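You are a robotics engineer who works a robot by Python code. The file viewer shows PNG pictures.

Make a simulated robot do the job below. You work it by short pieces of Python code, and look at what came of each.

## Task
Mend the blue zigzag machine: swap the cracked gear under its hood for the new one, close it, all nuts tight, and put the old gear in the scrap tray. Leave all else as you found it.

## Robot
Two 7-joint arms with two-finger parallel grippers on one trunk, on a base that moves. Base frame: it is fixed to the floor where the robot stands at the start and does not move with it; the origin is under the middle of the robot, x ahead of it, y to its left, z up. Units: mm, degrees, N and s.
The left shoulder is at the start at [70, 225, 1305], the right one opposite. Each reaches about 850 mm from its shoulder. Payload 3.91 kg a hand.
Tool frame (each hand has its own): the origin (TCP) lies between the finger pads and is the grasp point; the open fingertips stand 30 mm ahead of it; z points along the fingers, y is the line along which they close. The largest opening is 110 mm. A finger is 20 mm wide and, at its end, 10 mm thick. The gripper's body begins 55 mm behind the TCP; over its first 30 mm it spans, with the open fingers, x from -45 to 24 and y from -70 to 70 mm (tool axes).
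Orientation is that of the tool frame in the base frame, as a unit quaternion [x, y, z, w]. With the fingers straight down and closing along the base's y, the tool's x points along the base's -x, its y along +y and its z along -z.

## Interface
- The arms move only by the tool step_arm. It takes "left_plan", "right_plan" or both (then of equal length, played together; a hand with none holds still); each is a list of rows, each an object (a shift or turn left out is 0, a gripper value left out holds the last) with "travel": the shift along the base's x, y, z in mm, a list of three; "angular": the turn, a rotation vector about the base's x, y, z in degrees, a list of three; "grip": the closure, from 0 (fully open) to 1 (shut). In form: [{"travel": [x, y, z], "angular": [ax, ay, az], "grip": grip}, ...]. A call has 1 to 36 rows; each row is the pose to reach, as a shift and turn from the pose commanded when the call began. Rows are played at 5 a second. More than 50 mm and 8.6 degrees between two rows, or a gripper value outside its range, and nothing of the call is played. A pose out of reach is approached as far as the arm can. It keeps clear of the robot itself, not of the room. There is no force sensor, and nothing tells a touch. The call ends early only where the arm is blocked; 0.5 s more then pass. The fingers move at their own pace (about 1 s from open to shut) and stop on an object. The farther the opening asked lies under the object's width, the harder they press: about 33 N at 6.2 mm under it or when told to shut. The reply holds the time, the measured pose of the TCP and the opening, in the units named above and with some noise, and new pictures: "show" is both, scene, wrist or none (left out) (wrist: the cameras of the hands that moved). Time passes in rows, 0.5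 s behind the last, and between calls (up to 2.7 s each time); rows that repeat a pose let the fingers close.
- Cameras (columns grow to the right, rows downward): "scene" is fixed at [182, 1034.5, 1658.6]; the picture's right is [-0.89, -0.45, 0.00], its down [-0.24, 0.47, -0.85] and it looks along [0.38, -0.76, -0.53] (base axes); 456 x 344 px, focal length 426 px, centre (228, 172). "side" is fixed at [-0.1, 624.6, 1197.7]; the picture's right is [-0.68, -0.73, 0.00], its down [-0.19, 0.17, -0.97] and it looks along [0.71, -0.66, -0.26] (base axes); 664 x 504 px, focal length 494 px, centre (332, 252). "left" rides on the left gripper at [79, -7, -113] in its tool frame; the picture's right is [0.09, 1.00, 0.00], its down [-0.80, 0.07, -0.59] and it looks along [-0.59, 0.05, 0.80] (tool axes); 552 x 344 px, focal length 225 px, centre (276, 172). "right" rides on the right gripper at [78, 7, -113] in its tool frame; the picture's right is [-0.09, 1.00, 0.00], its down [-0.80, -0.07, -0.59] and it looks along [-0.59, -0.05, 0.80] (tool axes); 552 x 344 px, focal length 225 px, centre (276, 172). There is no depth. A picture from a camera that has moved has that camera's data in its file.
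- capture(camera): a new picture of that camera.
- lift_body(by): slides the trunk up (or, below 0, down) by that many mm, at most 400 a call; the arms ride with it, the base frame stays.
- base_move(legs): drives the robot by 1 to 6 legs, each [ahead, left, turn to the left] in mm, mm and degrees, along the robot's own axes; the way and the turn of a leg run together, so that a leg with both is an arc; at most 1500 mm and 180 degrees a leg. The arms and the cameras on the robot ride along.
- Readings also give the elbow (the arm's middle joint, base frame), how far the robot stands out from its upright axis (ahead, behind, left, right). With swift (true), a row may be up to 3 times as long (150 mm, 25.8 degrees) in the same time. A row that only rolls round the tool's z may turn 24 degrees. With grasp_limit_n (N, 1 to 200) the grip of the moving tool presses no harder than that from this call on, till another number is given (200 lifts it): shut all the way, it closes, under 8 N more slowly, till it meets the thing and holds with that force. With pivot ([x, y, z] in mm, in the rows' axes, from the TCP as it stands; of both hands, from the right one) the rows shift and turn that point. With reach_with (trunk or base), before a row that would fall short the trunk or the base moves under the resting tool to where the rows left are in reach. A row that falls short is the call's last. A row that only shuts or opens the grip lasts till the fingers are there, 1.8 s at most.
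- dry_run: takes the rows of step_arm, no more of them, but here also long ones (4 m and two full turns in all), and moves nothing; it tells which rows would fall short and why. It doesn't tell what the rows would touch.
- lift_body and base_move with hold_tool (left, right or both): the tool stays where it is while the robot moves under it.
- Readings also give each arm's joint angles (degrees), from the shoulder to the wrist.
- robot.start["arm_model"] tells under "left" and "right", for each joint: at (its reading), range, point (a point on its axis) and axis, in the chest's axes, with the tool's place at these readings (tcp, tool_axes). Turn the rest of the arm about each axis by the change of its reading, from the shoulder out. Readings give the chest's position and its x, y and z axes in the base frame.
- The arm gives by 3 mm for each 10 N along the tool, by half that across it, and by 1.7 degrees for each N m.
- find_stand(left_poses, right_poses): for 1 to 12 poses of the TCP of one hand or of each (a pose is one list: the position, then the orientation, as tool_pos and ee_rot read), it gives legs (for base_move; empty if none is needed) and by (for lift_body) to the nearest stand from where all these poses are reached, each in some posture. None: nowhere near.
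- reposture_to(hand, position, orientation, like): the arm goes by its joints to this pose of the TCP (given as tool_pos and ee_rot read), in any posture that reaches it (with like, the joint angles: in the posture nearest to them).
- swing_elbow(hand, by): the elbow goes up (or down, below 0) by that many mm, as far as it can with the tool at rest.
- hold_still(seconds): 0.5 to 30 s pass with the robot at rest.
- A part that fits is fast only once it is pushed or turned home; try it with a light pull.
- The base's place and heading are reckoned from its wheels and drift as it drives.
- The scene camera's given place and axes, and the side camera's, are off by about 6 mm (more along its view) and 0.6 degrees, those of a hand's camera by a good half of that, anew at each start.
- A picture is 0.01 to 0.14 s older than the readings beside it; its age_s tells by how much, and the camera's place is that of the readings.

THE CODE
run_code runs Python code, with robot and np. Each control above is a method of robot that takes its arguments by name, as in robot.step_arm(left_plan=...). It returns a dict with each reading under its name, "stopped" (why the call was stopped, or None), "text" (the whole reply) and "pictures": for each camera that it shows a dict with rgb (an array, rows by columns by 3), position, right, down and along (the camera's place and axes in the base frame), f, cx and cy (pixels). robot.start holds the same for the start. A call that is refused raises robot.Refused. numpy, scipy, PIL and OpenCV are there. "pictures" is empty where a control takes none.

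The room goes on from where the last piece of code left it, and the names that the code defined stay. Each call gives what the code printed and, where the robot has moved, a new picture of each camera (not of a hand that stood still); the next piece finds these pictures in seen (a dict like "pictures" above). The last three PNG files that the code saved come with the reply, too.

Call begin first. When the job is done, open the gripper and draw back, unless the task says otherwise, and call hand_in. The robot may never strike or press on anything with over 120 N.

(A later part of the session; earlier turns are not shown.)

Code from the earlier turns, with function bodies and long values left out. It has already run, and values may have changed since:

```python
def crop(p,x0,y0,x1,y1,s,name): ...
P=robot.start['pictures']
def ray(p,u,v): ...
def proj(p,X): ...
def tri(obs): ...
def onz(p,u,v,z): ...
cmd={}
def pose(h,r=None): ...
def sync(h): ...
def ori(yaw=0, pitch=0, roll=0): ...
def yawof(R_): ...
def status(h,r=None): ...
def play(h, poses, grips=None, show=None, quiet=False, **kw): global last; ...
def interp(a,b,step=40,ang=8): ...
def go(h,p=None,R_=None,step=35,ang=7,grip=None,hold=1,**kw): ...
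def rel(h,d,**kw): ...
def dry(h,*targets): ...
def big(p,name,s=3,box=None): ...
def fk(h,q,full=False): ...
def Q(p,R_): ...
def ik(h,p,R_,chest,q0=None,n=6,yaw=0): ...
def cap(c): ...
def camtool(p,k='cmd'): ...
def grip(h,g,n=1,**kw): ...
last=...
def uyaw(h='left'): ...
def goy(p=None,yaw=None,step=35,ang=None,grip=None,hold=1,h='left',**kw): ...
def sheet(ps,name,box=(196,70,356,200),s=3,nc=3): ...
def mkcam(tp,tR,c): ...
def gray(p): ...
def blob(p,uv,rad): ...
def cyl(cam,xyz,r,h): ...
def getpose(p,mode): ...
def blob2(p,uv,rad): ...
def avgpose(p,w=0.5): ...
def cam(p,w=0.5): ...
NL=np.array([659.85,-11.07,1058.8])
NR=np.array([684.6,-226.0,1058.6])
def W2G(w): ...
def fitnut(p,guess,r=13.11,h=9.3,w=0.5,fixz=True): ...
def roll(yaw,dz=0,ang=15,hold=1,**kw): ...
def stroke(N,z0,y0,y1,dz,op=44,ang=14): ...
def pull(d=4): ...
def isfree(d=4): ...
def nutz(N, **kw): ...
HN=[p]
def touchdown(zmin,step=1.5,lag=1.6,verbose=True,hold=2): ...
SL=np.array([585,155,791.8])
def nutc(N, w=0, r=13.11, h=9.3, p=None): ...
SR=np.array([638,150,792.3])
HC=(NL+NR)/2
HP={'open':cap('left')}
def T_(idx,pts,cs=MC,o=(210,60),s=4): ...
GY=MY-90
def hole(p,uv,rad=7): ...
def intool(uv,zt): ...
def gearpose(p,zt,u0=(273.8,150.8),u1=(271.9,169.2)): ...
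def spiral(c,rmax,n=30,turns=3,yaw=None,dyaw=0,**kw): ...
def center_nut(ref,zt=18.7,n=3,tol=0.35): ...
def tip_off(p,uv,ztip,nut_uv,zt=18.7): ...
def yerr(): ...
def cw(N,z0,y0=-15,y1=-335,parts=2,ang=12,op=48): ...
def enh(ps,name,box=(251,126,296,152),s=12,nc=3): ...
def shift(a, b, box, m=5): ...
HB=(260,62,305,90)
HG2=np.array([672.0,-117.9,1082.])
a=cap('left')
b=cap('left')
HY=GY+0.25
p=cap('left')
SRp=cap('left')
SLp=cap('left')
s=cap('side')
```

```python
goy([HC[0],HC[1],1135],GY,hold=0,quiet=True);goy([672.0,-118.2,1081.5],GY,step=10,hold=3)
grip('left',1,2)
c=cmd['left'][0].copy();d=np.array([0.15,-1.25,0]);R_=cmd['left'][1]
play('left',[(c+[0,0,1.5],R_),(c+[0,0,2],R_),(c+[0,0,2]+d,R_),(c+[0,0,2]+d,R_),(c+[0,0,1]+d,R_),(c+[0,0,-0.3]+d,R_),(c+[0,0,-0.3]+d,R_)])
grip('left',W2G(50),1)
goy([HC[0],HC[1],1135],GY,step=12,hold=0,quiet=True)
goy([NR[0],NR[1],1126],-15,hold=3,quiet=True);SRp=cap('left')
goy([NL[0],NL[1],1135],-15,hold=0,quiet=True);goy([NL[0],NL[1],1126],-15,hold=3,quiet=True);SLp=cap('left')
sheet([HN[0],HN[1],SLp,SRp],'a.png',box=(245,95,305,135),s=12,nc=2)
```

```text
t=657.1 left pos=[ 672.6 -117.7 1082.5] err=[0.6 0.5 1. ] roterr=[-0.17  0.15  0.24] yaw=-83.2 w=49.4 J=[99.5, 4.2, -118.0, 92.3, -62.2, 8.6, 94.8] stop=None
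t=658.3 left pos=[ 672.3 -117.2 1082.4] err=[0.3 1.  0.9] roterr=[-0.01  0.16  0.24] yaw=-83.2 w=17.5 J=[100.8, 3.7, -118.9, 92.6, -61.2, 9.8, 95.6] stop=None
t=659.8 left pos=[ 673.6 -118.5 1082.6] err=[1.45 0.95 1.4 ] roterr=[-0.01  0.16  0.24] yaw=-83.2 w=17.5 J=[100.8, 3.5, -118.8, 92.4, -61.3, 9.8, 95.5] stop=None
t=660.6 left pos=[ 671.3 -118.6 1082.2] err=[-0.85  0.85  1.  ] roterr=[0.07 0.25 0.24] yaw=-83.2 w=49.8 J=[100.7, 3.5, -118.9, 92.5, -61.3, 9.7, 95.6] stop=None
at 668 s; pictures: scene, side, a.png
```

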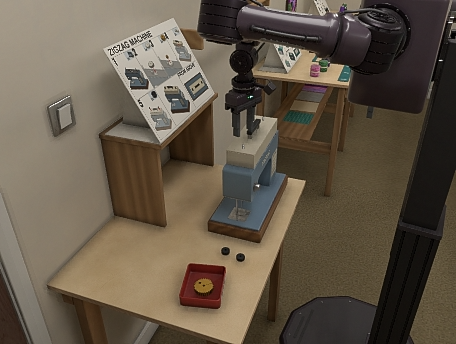

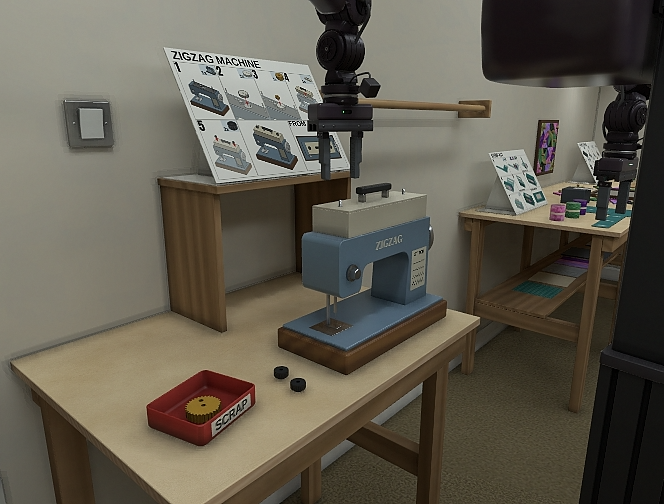

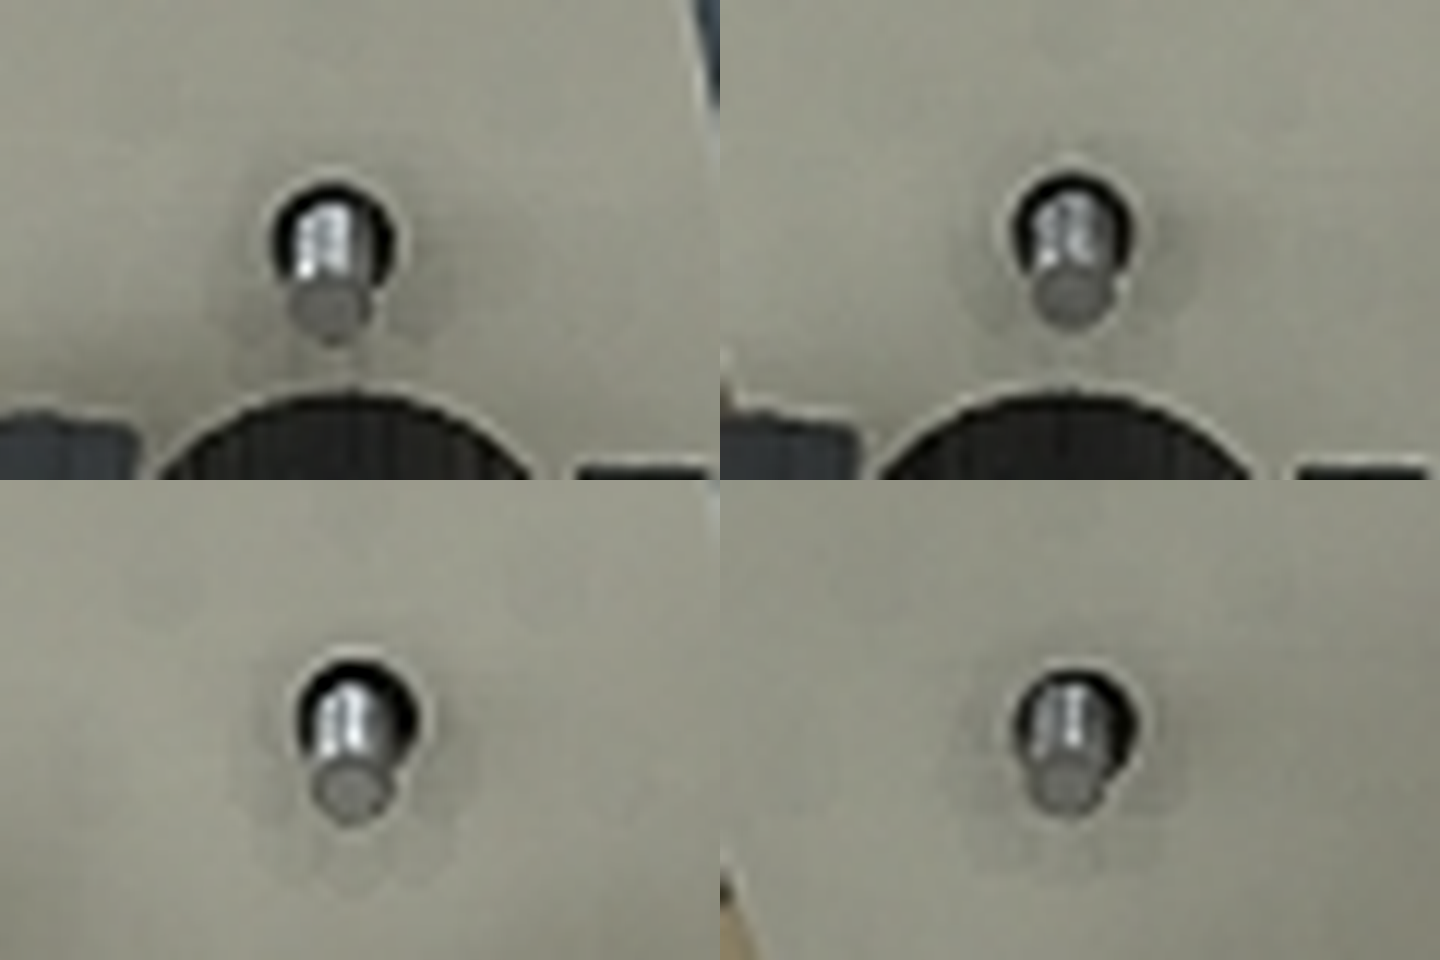

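```python
print(hole(HN[0],(273.7,153)),hole(HN[1],(273.7,153)))
def fetch_nut(S_):
    ok=goy([640,160,1130],-25,hold=0,quiet=True,grip=W2G(50)) and goy([S_[0],S_[1],900],-15,hold=0,quiet=True) and goy([S_[0],S_[1],820],-15,step=20,hold=1,quiet=True) and goy([S_[0],S_[1],792.3],-15,step=8,hold=3)
    if not ok:return False
    center_nut(np.array([273.76,153.0]))
    a=cap('left')
    grip('left',1,2)
    rel('left',[0,0,40],step=10,hold=1,quiet=True);b=cap('left');print(hole(b,(273.7,153)))
    sheet([a,b],'b.png',box=(235,115,312,185),s=8,nc=2)
    return last['left_width']>20
if fetch_nut(SR):
    ok=goy([638,155,950],-15,hold=0,quiet=True) and goy([650,160,1140],-25,hold=0,quiet=True) and goy([680,-200,1145],-25,hold=0,quiet=True) and goy([NR[0],NR[1],1126],-15,step=10,hold=3)
    a=cap('left');goy([NR[0],NR[1],1112],-15,step=7,hold=3);b=cap('left')
    sheet([HN[1],a,b],'a.png',box=(245,100,305,180),s=9,nc=3)
```

```text
(array([273.86, 153.01]), np.float64(9.48)) (array([273.92, 152.9 ]), np.float64(9.46))
t=673.8 left pos=[637.3 151.9 792.8] err=[-0.7  1.9  0.5] roterr=[-0.21  0.14 -0.06] yaw=-15.1 w=49.8 J=[59.4, 33.1, -123.5, 70.3, -34.8, -9.1, 115.7] stop=None
[273.58 154.43] [-1.1  -0.02  0.  ]
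[274.3  152.31] [0.56 0.3  0.  ]
[274.65 153.09] [-0.01  0.58  0.  ]
t=677.8 left pos=[639.5 150.6 792.7] err=[0.89 0.05 0.4 ] roterr=[-0.18  0.37  0.05] yaw=-14.9 w=23.2 J=[59.4, 32.8, -123.2, 69.9, -35.2, -9.0, 115.7] stop=None
(array([274.06, 153.14]), np.float64(9.55))
t=686.9 left pos=[ 685.2 -225.6 1125.3] err=[ 0.6  0.4 -0.7] roterr=[-0.1   0.13 -0.17] yaw=-15.2 w=23.2 J=[98.0, -13.4, -109.0, 70.4, -72.5, 14.3, 159.8] stop=None
t=688.0 left pos=[ 685.6 -225.5 1112.4] err=[1.  0.5 0.4] roterr=[-0.08  0.24 -0.06] yaw=-15.1 w=23.2 J=[97.6, -14.0, -111.1, 70.0, -70.5, 14.7, 160.1] stop=None
at 688 s; pictures: scene, left, side, b.png, a.png
```

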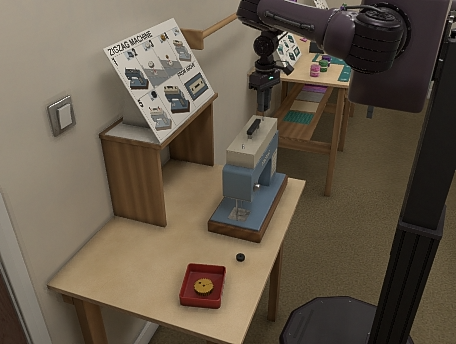

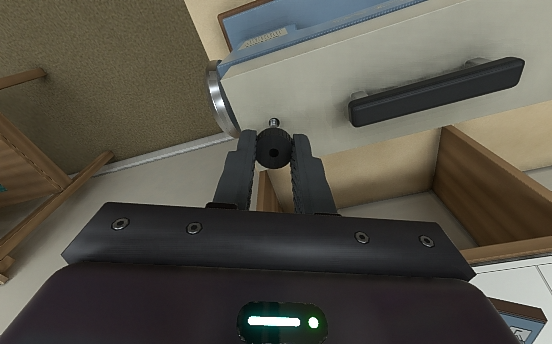

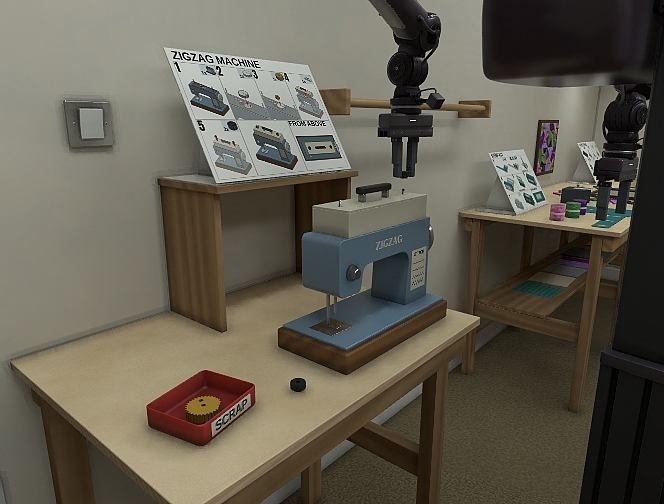

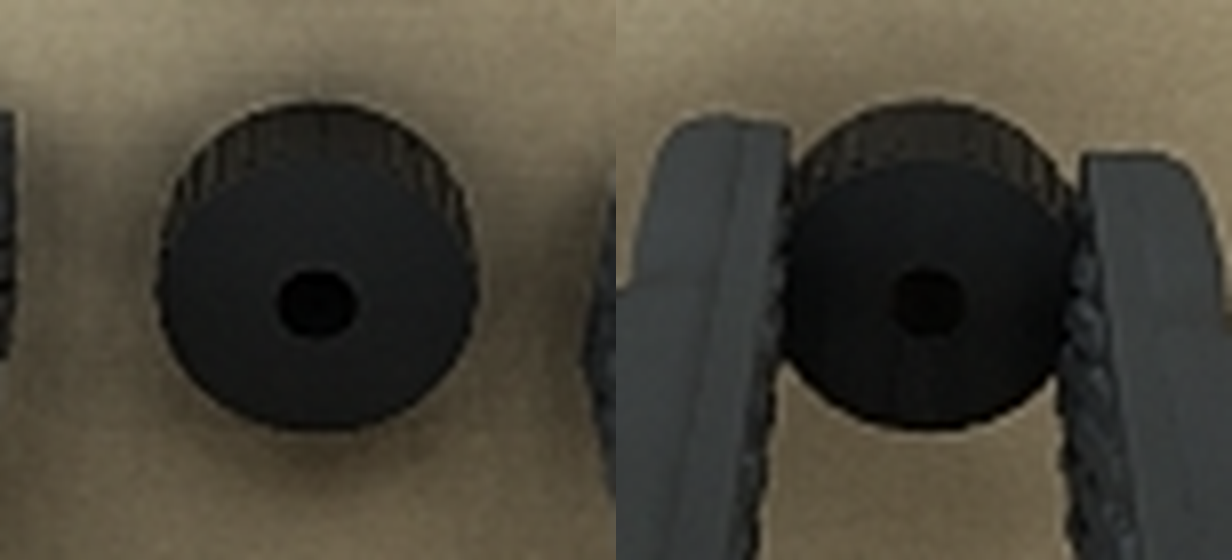

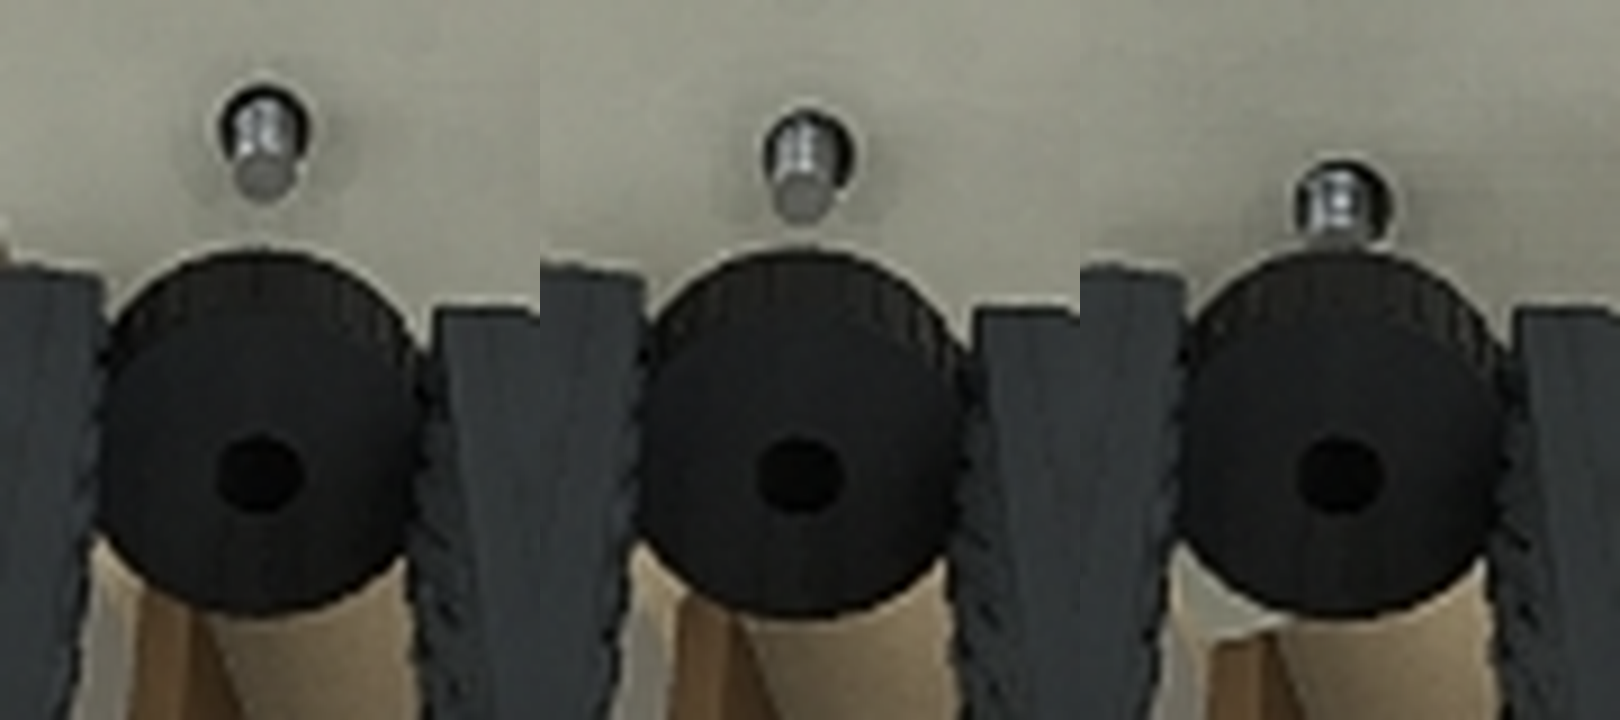

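```python
nu=(273.9,153.0)
o1=tip_off(HN[1],(245+265/9,100+176/9),1056.5,nu);o2=tip_off(a,(245+262/9,100+198/9),1056.5,nu);print(o1,o2)
hc=onz(cam(b,0),245+264/9,100+207/9,1044.5);print('hole in cmd frame',hc)
goy([NR[0],NR[1]-0.2,1093],-15,step=5,hold=2)
c=cap('left')
lg=touchdown(1076,step=1.5)
p=cap('left');sheet([c,p],'a.png',box=(235,105,312,185),s=8,nc=2)
```

```text
[-1.15  0.41  0.  ] [ 0.64 -0.19 -0.  ]
hole in cmd frame [ 685.35 -225.85 1044.5 ]
t=689.3 left pos=[ 684.3 -225.6 1092.6] err=[-0.3  0.6 -0.4] roterr=[-0.08  0.24 -0.17] yaw=-15.2 w=23.2 J=[95.2, -14.7, -112.5, 68.4, -69.2, 13.4, 159.6] stop=None
[(np.float64(1091.5), np.float64(1091.5)), (np.float64(1090.0), np.float64(1089.5)), (np.float64(1088.5), np.float64(1089.0)), (np.float64(1087.0), np.float64(1086.9)), (np.float64(1085.5), np.float64(1085.8)), (np.float64(1084.0), np.float64(1084.2)), (np.float64(1082.5), np.float64(1082.6)), (np.float64(1081.0), np.float64(1083.1)), (np.float64(1079.5), np.float64(1083.1))]
at 696 s; pictures: scene, left, side, a.png
```

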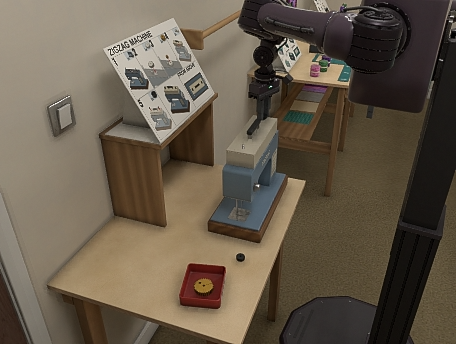

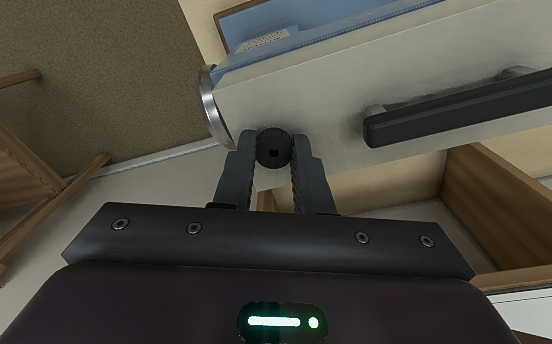

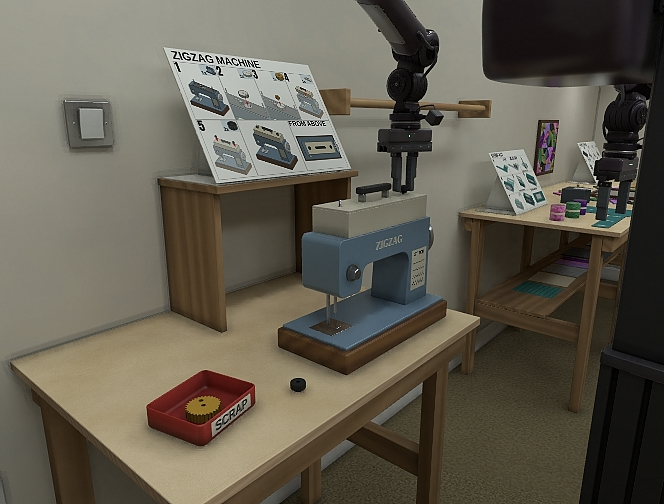

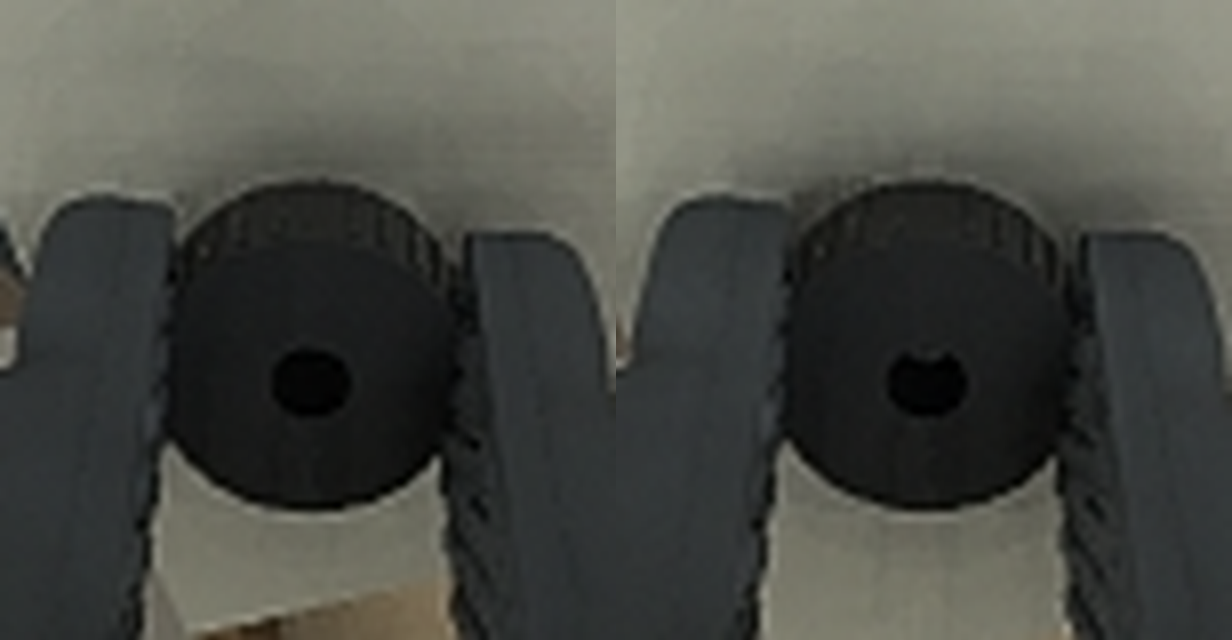

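```python
def start_thread(N,z):
    goy([N[0],N[1],z],-15,hold=0,quiet=True)
    for y in(-95,-175,-255,-335):
        if not roll(y,-0.22,ang=10):return False
    rel('left',[0,0,2],step=2,hold=2,quiet=True);fr=isfree();print('free?',fr)
    rel('left',[0,0,-4],step=2,quiet=True);return not fr
NRc=np.array([684.5,-226.1,1058.6])
V=[]
if start_thread(NRc,1080.2):
    for z in(1080.6,1079.7,1078.8):
        ok=cw(NRc,z);V.append(cap('left'))
        if not ok:break
    sheet(V,'a.png',box=(235,115,312,185),s=7,nc=3)
```

```text
t=698.0 left pos=[ 684.2 -226.2 1081.5] err=[-0.3  -0.1   1.52] roterr=[ 0.16 -0.01  0.06] yaw=-94.9 w=23.2 J=[98.1, -16.8, -119.0, 69.4, -62.7, 17.8, 83.9] stop=None
t=700.1 left pos=[ 683.4 -227.  1081.1] err=[-1.1  -0.9   1.34] roterr=[ 0.   -0.11 -0.07] yaw=-175.1 w=23.2 J=[97.4, -17.1, -119.7, 68.9, -62.1, 17.4, 3.7] stop=None
t=702.2 left pos=[ 685.5 -226.  1081.1] err=[1.   0.1  1.56] roterr=[ 0.02 -0.16 -0.14] yaw=104.9 w=23.2 J=[95.0, -16.5, -118.2, 67.9, -63.7, 15.0, -78.2] stop=None
t=704.2 left pos=[ 685.8 -225.9 1080.6] err=[1.3  0.2  1.28] roterr=[-0.11 -0.02 -0.18] yaw=24.8 w=23.2 J=[99.8, -18.9, -125.0, 69.7, -56.0, 21.1, -152.6] stop=None
pull 1080.6 1080.6
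free? False
[(-15, 1080.4, 0.3), (-175.0, 1080.0, -0.19), (-335.0, 1079.7, 0.07)] 23.3
[(-15, 1079.3, 0.18), (-175.0, 1079.0, 0.04), (-335.0, 1077.8, 0.07)] 23.1
[(-15, 1078.8, 0.05), (-175.0, 1078.4, -0.07), (-335.0, 1078.6, 0.07)] 23.3
at 744 s; pictures: scene, left, side, a.png
```

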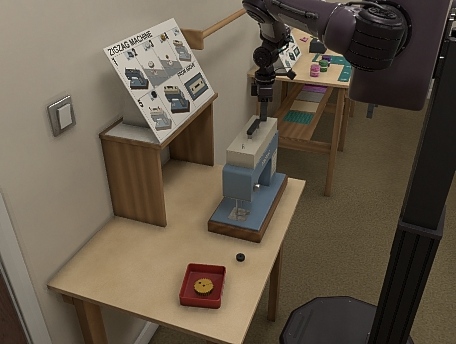

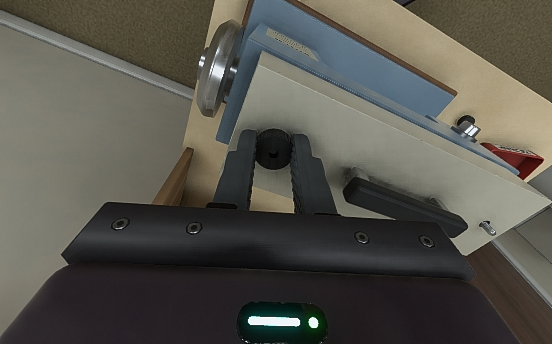

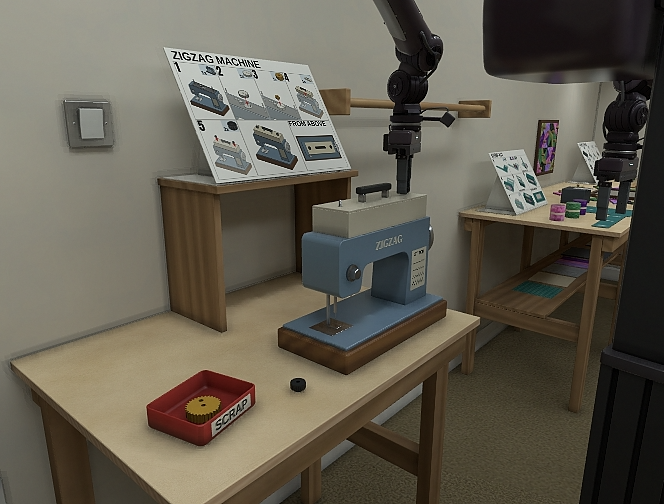

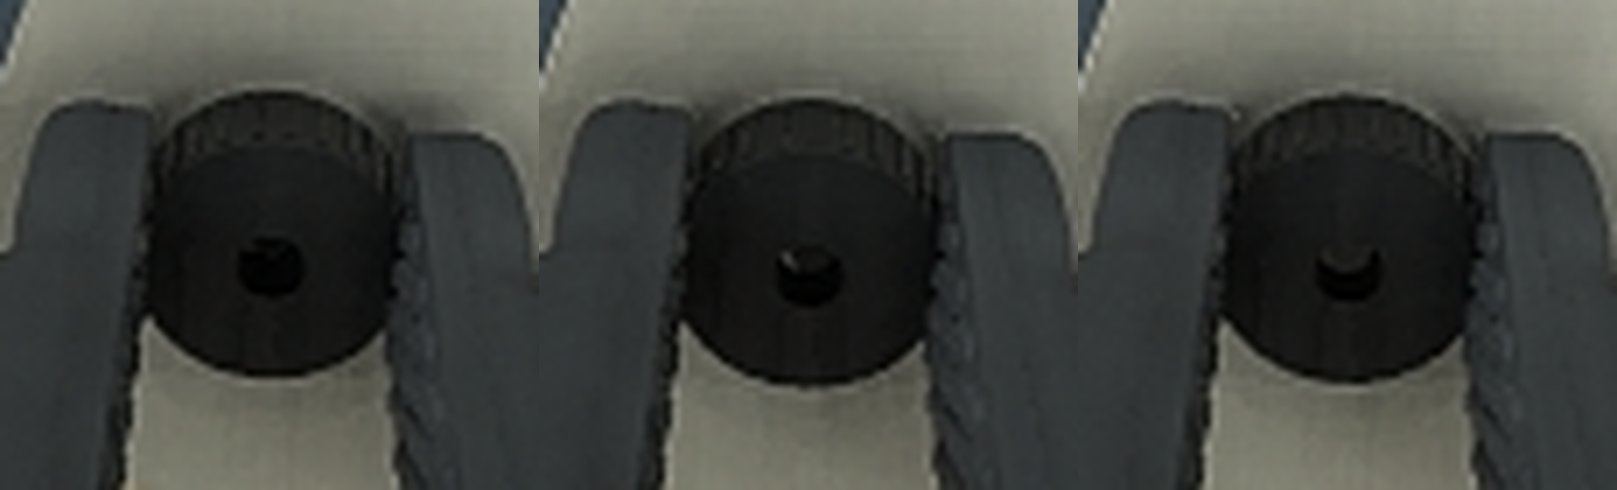

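```python
def finish(N,z,maxdeg=170):
    cw(N,z,-15,-235,parts=4,ang=8)
    grip('left',W2G(48),1,quiet=True)
    goy([N[0],N[1],z-0.6],None,hold=0,quiet=True);goy(None,-15,hold=2,ang=22,quiet=True);grip('left',1,2,quiet=True)
    Vv=[cap('left')];y=-15;log=[]
    w0=None
    while y>-15-maxdeg:
        y-=10;ok=roll(y,0,ang=3.4,hold=2,quiet=True);Vv.append(cap('left'));w=last['left_width']
        log.append((y,round(float(yerr()),2),w,float(pose('left')[0][2])))
        w0=w if w0 is None else min(w0,w)
        if not ok or abs(yerr())>2 or w>w0+0.9:break
    print(log);return Vv
V3=finish(NRc,1077.9)
enh(V3[-12:],'a.png',s=9,nc=4)
```

```text
[(-15, 1078.5, 0.05), (-70.0, 1078.3, 0.04), (-125.0, 1078.1, -0.08), (-180.0, 1077.9, 0.23), (-235.0, 1078.5, -0.03)] 23.5
[(-25, 0.29, 23.8, 1077.1), (-35, 0.56, 23.8, 1077.1), (-45, 0.59, 23.8, 1077.1), (-55, 0.38, 23.8, 1076.5), (-65, 0.58, 23.8, 1076.5), (-75, 0.94, 23.8, 1076.5), (-85, 0.84, 23.8, 1076.5), (-95, 0.46, 23.9, 1076.5), (-105, 0.62, 24.0, 1076.7), (-115, 0.5, 24.7, 1077.2), (-125, 0.28, 24.9, 1077.3)]
at 775 s; pictures: scene, left, side, a.png
```

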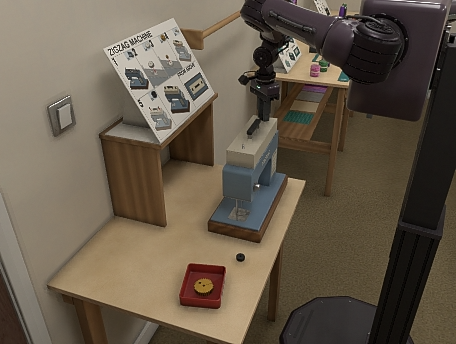

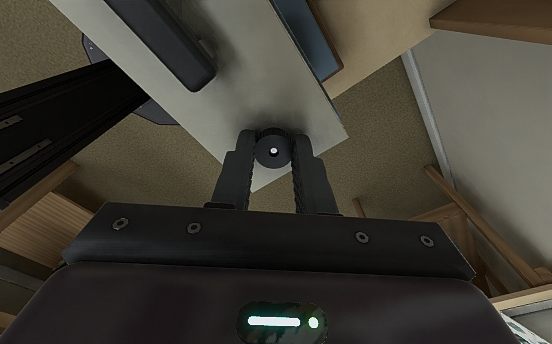

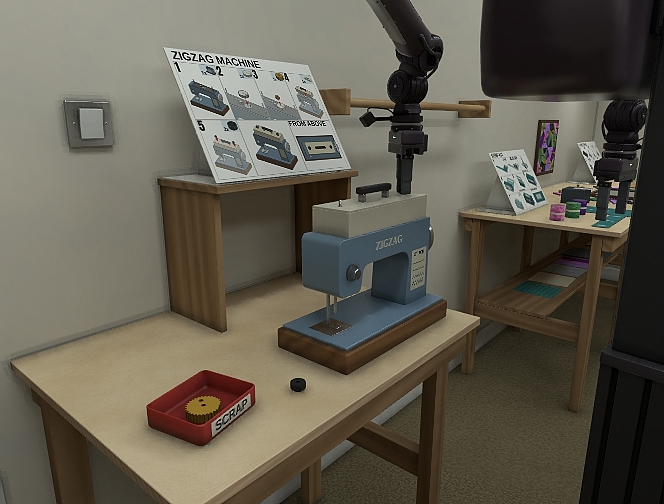

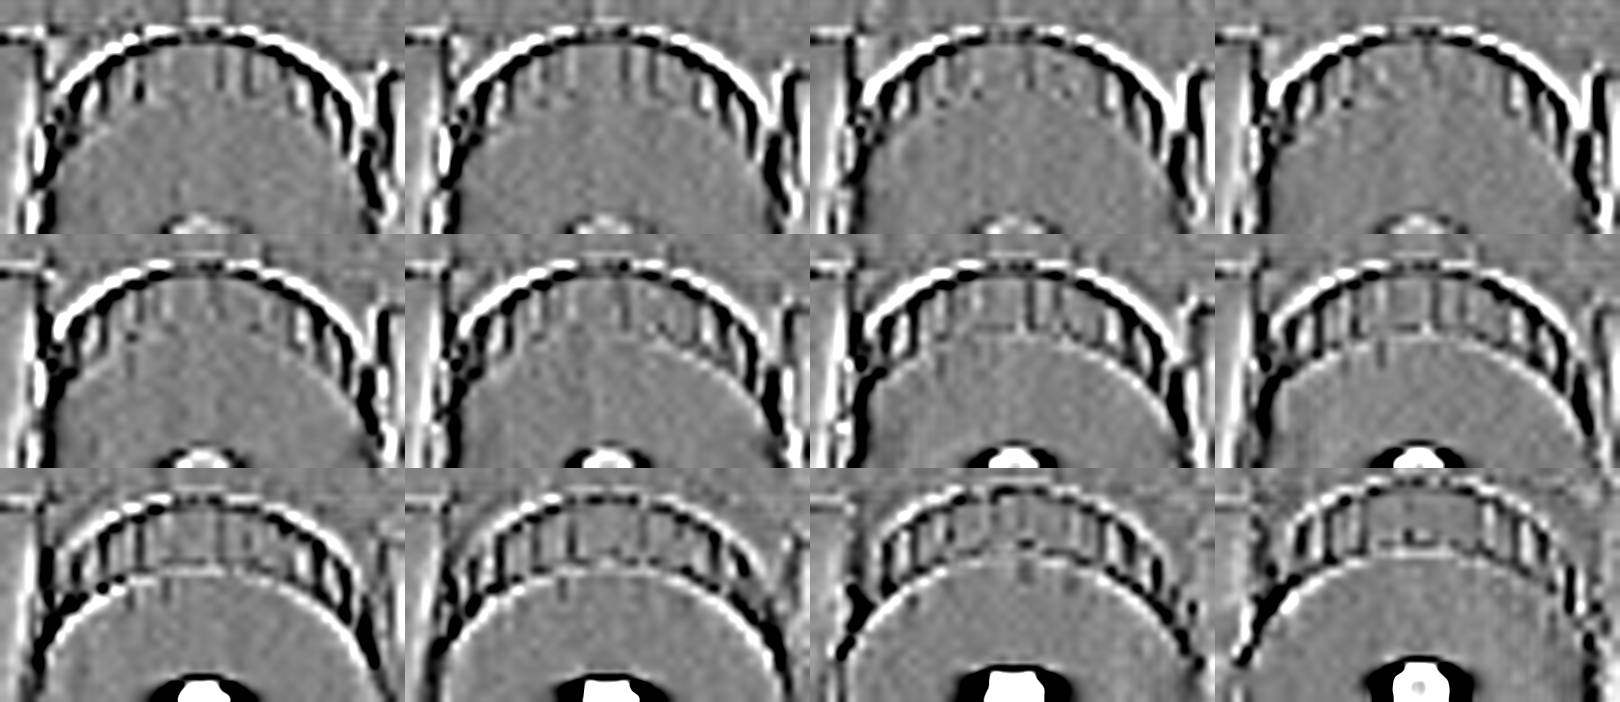

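```python
grip('left',W2G(50),1)
goy([NR[0],NR[1],1140],None,step=12,hold=0,quiet=True)
goy([670,-100,1145],-60,hold=0,quiet=True)
if fetch_nut(SL):
    ok=goy([590,160,950],-15,hold=0,quiet=True) and goy([630,160,1135],-25,hold=0,quiet=True) and goy([NL[0],NL[1],1140],-15,hold=0,quiet=True) and goy([NL[0],NL[1],1126],-15,step=7,hold=3)
    a=cap('left');goy([NL[0],NL[1],1112],-15,step=7,hold=3);b=cap('left')
    sheet([HN[0],a,b],'a.png',box=(245,100,305,180),s=9,nc=3)
```

```text
t=776.5 left pos=[ 685.4 -226.1 1076.8] err=[ 0.9  0.  -0.5] roterr=[0.1  0.31 0.28] yaw=-124.7 w=49.7 J=[101.5, -16.8, -119.2, 70.9, -62.2, 20.8, 55.5] stop=None
t=787.6 left pos=[585.5 155.6 792.9] err=[0.5 0.6 0.6] roterr=[-0.18  0.37 -0.06] yaw=-15.1 w=49.7 J=[61.4, 42.6, -123.5, 86.9, -35.8, -17.8, 117.0] stop=None
[273.97 153.06] [-0.03  0.14  0.  ]
t=788.6 left pos=[586.7 154.3 792.4] err=[ 1.7 -0.7  0.1] roterr=[-0.18  0.37 -0.06] yaw=-15.1 w=23.1 J=[61.3, 42.7, -123.4, 86.8, -35.5, -17.7, 116.8] stop=None
(array([273.69, 153.52]), np.float64(9.5))
t=796.0 left pos=[ 660.6  -11.  1126.6] err=[0.75 0.07 0.6 ] roterr=[-0.21  0.14  0.3 ] yaw=-14.7 w=23.1 J=[107.5, 27.3, -112.5, 111.7, -70.8, 9.3, 158.3] stop=None
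t=797.4 left pos=[ 661.   -11.4 1112.5] err=[ 1.15 -0.33  0.5 ] roterr=[-0.21  0.14  0.3 ] yaw=-14.7 w=23.1 J=[105.9, 27.1, -113.4, 111.1, -69.8, 7.6, 158.0] stop=None
at 797 s; pictures: scene, left, side, b.png, a.png
```

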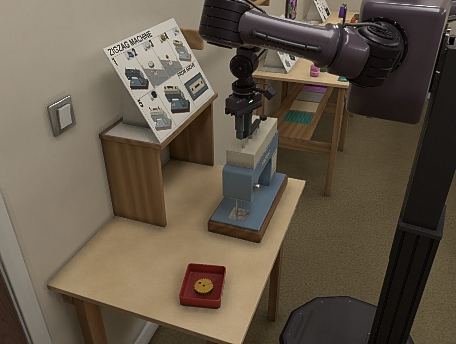

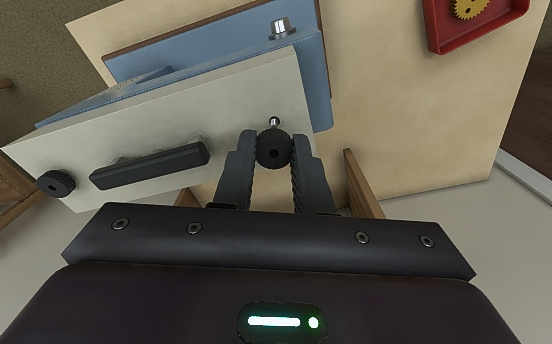

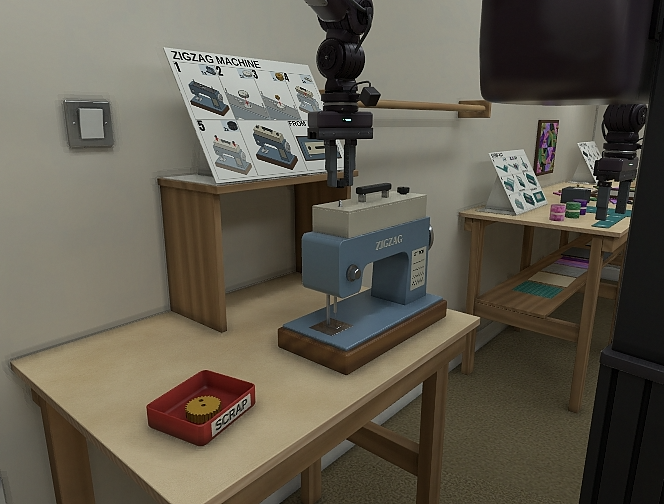

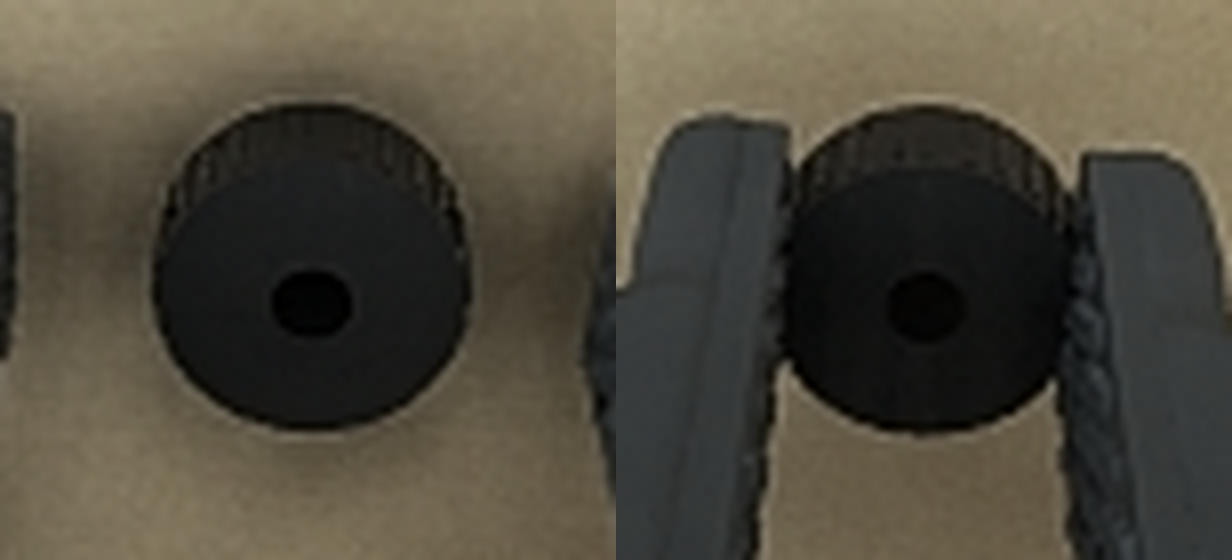

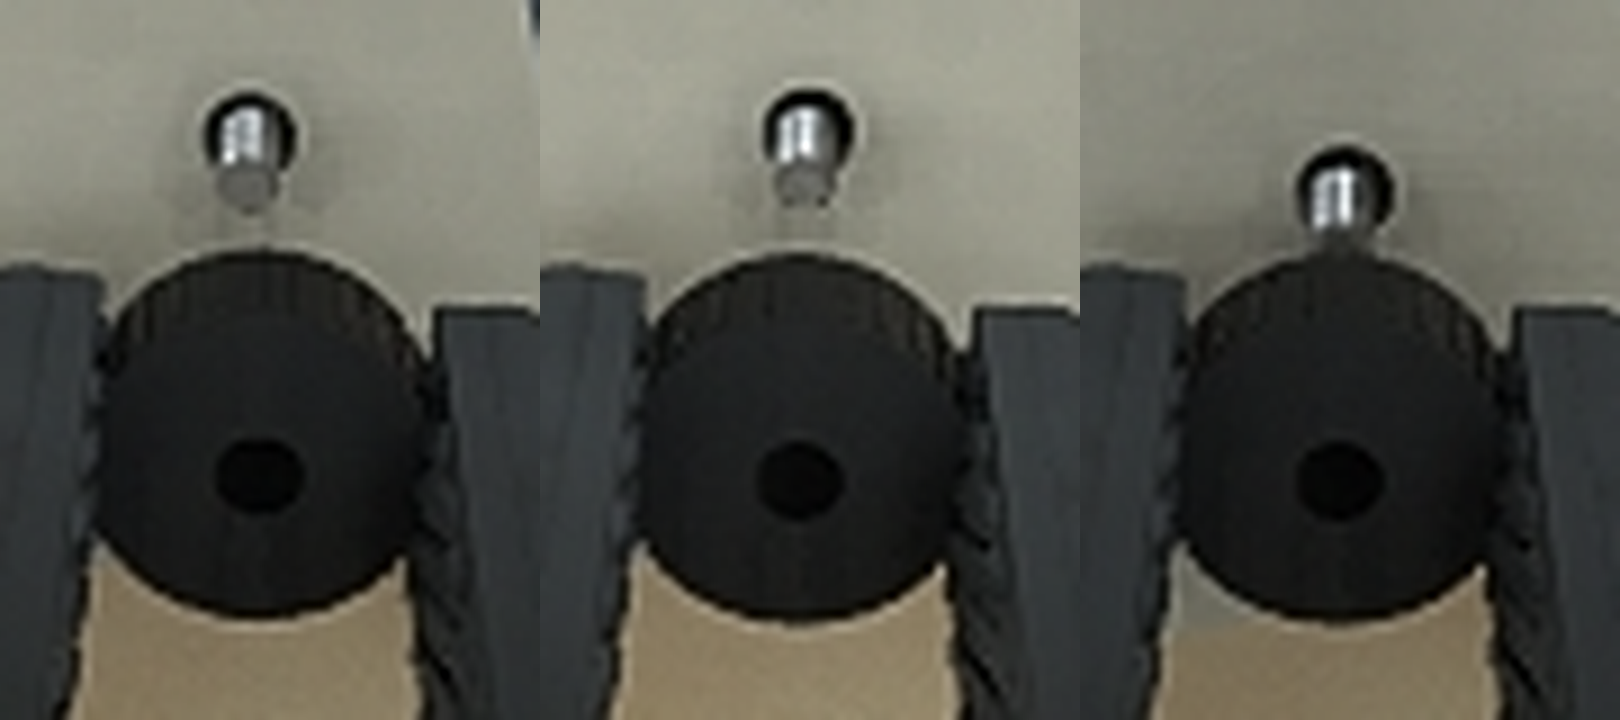

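```python
print(tip_off(a,(245+264/9,100+183/9),1056.5,(273.7,153.5)))
NLc=np.array([659.4,-11.1,1058.8])
goy([NLc[0],NLc[1],1093],-15,step=5,hold=2)
lg=touchdown(1076,step=1.5)
p=cap('left');V=[p]
if 1080<lg[-1][1]<1084:
    okL=start_thread(NLc,1080.2);V.append(cap('left'))
sheet(V,'a.png',box=(235,115,312,185),s=8,nc=2)
```

```text
[-0.97  0.41  0.  ]
t=798.8 left pos=[ 659.5  -10.3 1094.5] err=[0.1 0.8 1.5] roterr=[-0.21  0.14  0.3 ] yaw=-14.7 w=23.1 J=[103.6, 26.6, -114.5, 110.1, -68.4, 5.3, 157.4] stop=None
[(np.float64(1091.5), np.float64(1092.6)), (np.float64(1090.0), np.float64(1090.8)), (np.float64(1088.5), np.float64(1088.1)), (np.float64(1087.0), np.float64(1088.7)), (np.float64(1085.5), np.float64(1086.7)), (np.float64(1084.0), np.float64(1084.4)), (np.float64(1082.5), np.float64(1083.1)), (np.float64(1081.0), np.float64(1082.4)), (np.float64(1079.5), np.float64(1082.4))]
t=807.6 left pos=[ 661.5  -11.  1082.2] err=[2.1  0.1  2.22] roterr=[ 0.09  0.24 -0.11] yaw=-95.1 w=23.1 J=[111.2, 21.3, -125.9, 110.6, -57.4, 9.3, 80.9] stop=None
t=809.6 left pos=[ 661.5  -11.  1082. ] err=[2.1  0.1  2.24] roterr=[ 0.23  0.01 -0.07] yaw=-175.1 w=23.1 J=[115.0, 18.5, -130.9, 111.3, -52.1, 11.1, 3.1] stop=None
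t=811.6 left pos=[ 661.9  -11.3 1081.1] err=[ 2.5  -0.2   1.56] roterr=[-0.07 -0.09 -0.37] yaw=104.6 w=23.1 J=[113.8, 19.5, -129.4, 111.3, -53.5, 10.1, -77.8] stop=None
t=813.6 left pos=[ 661.9  -11.3 1080.8] err=[ 2.5  -0.2   1.48] roterr=[-0.11 -0.02 -0.04] yaw=25.0 w=23.1 J=[117.3, 16.8, -133.9, 111.8, -48.3, 12.2, -155.5] stop=None
pull 1080.9 1080.9
free? False
at 816 s; pictures: scene, left, side, a.png
```

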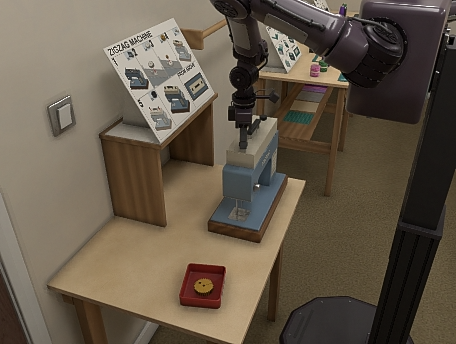

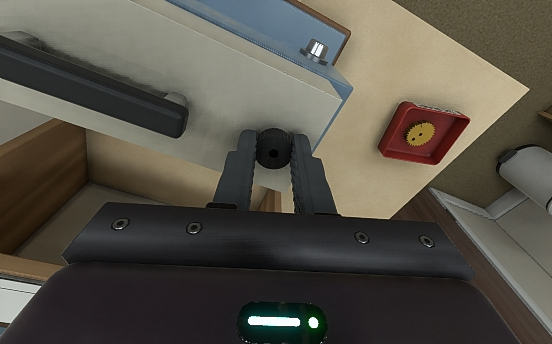

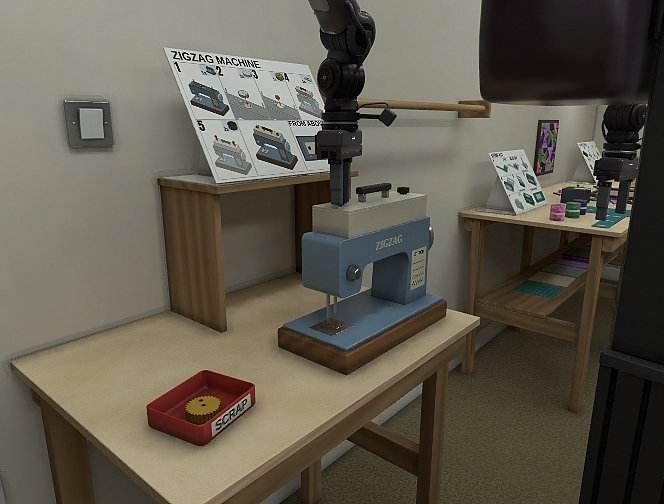

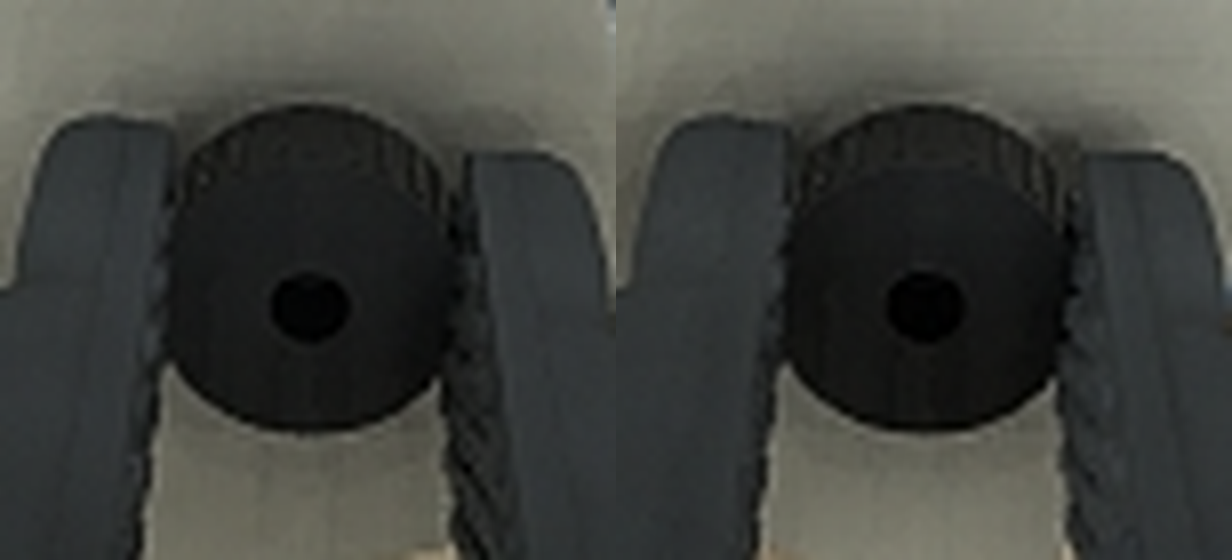

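```python
NLc=np.array([659.8,-11.2,1058.8]);V=[]
for z in(1080.6,1079.7,1078.8):
    ok=cw(NLc,z);V.append(cap('left'))
    if not ok:break
if ok:
    V3=finish(NLc,1077.9)
    enh(V3[-12:],'b.png',s=9,nc=4)
sheet(V+[cap('left')],'a.png',box=(235,115,312,185),s=5,nc=4)
```

```text
[(-15, 1081.5, 0.3), (-175.0, 1081.1, -0.3), (-335.0, 1080.6, 0.07)] 23.1
[(-15, 1080.9, 0.07), (-175.0, 1080.4, -0.3), (-335.0, 1078.8, -0.04)] 23.2
[(-15, 1080.8, -0.17), (-175.0, 1080.0, -0.07), (-335.0, 1079.1, 0.07)] 23.0
[(-15, 1079.3, 0.3), (-70.0, 1079.1, -0.21), (-125.0, 1079.0, -0.23), (-180.0, 1078.9, -0.11), (-235.0, 1078.8, 0.23)] 23.3
[(-25, 0.51, 23.4, 1077.4), (-35, 0.45, 23.4, 1077.4), (-45, 0.59, 23.4, 1077.4), (-55, 0.64, 23.4, 1077.4), (-65, 0.73, 23.4, 1077.4), (-75, 0.53, 23.4, 1077.4), (-85, 0.75, 23.4, 1077.3), (-95, 0.7, 23.4, 1077.3), (-105, 0.71, 23.4, 1077.3), (-115, 0.92, 24.7, 1077.2)]
at 883 s; pictures: scene, left, side, b.png, a.png
```

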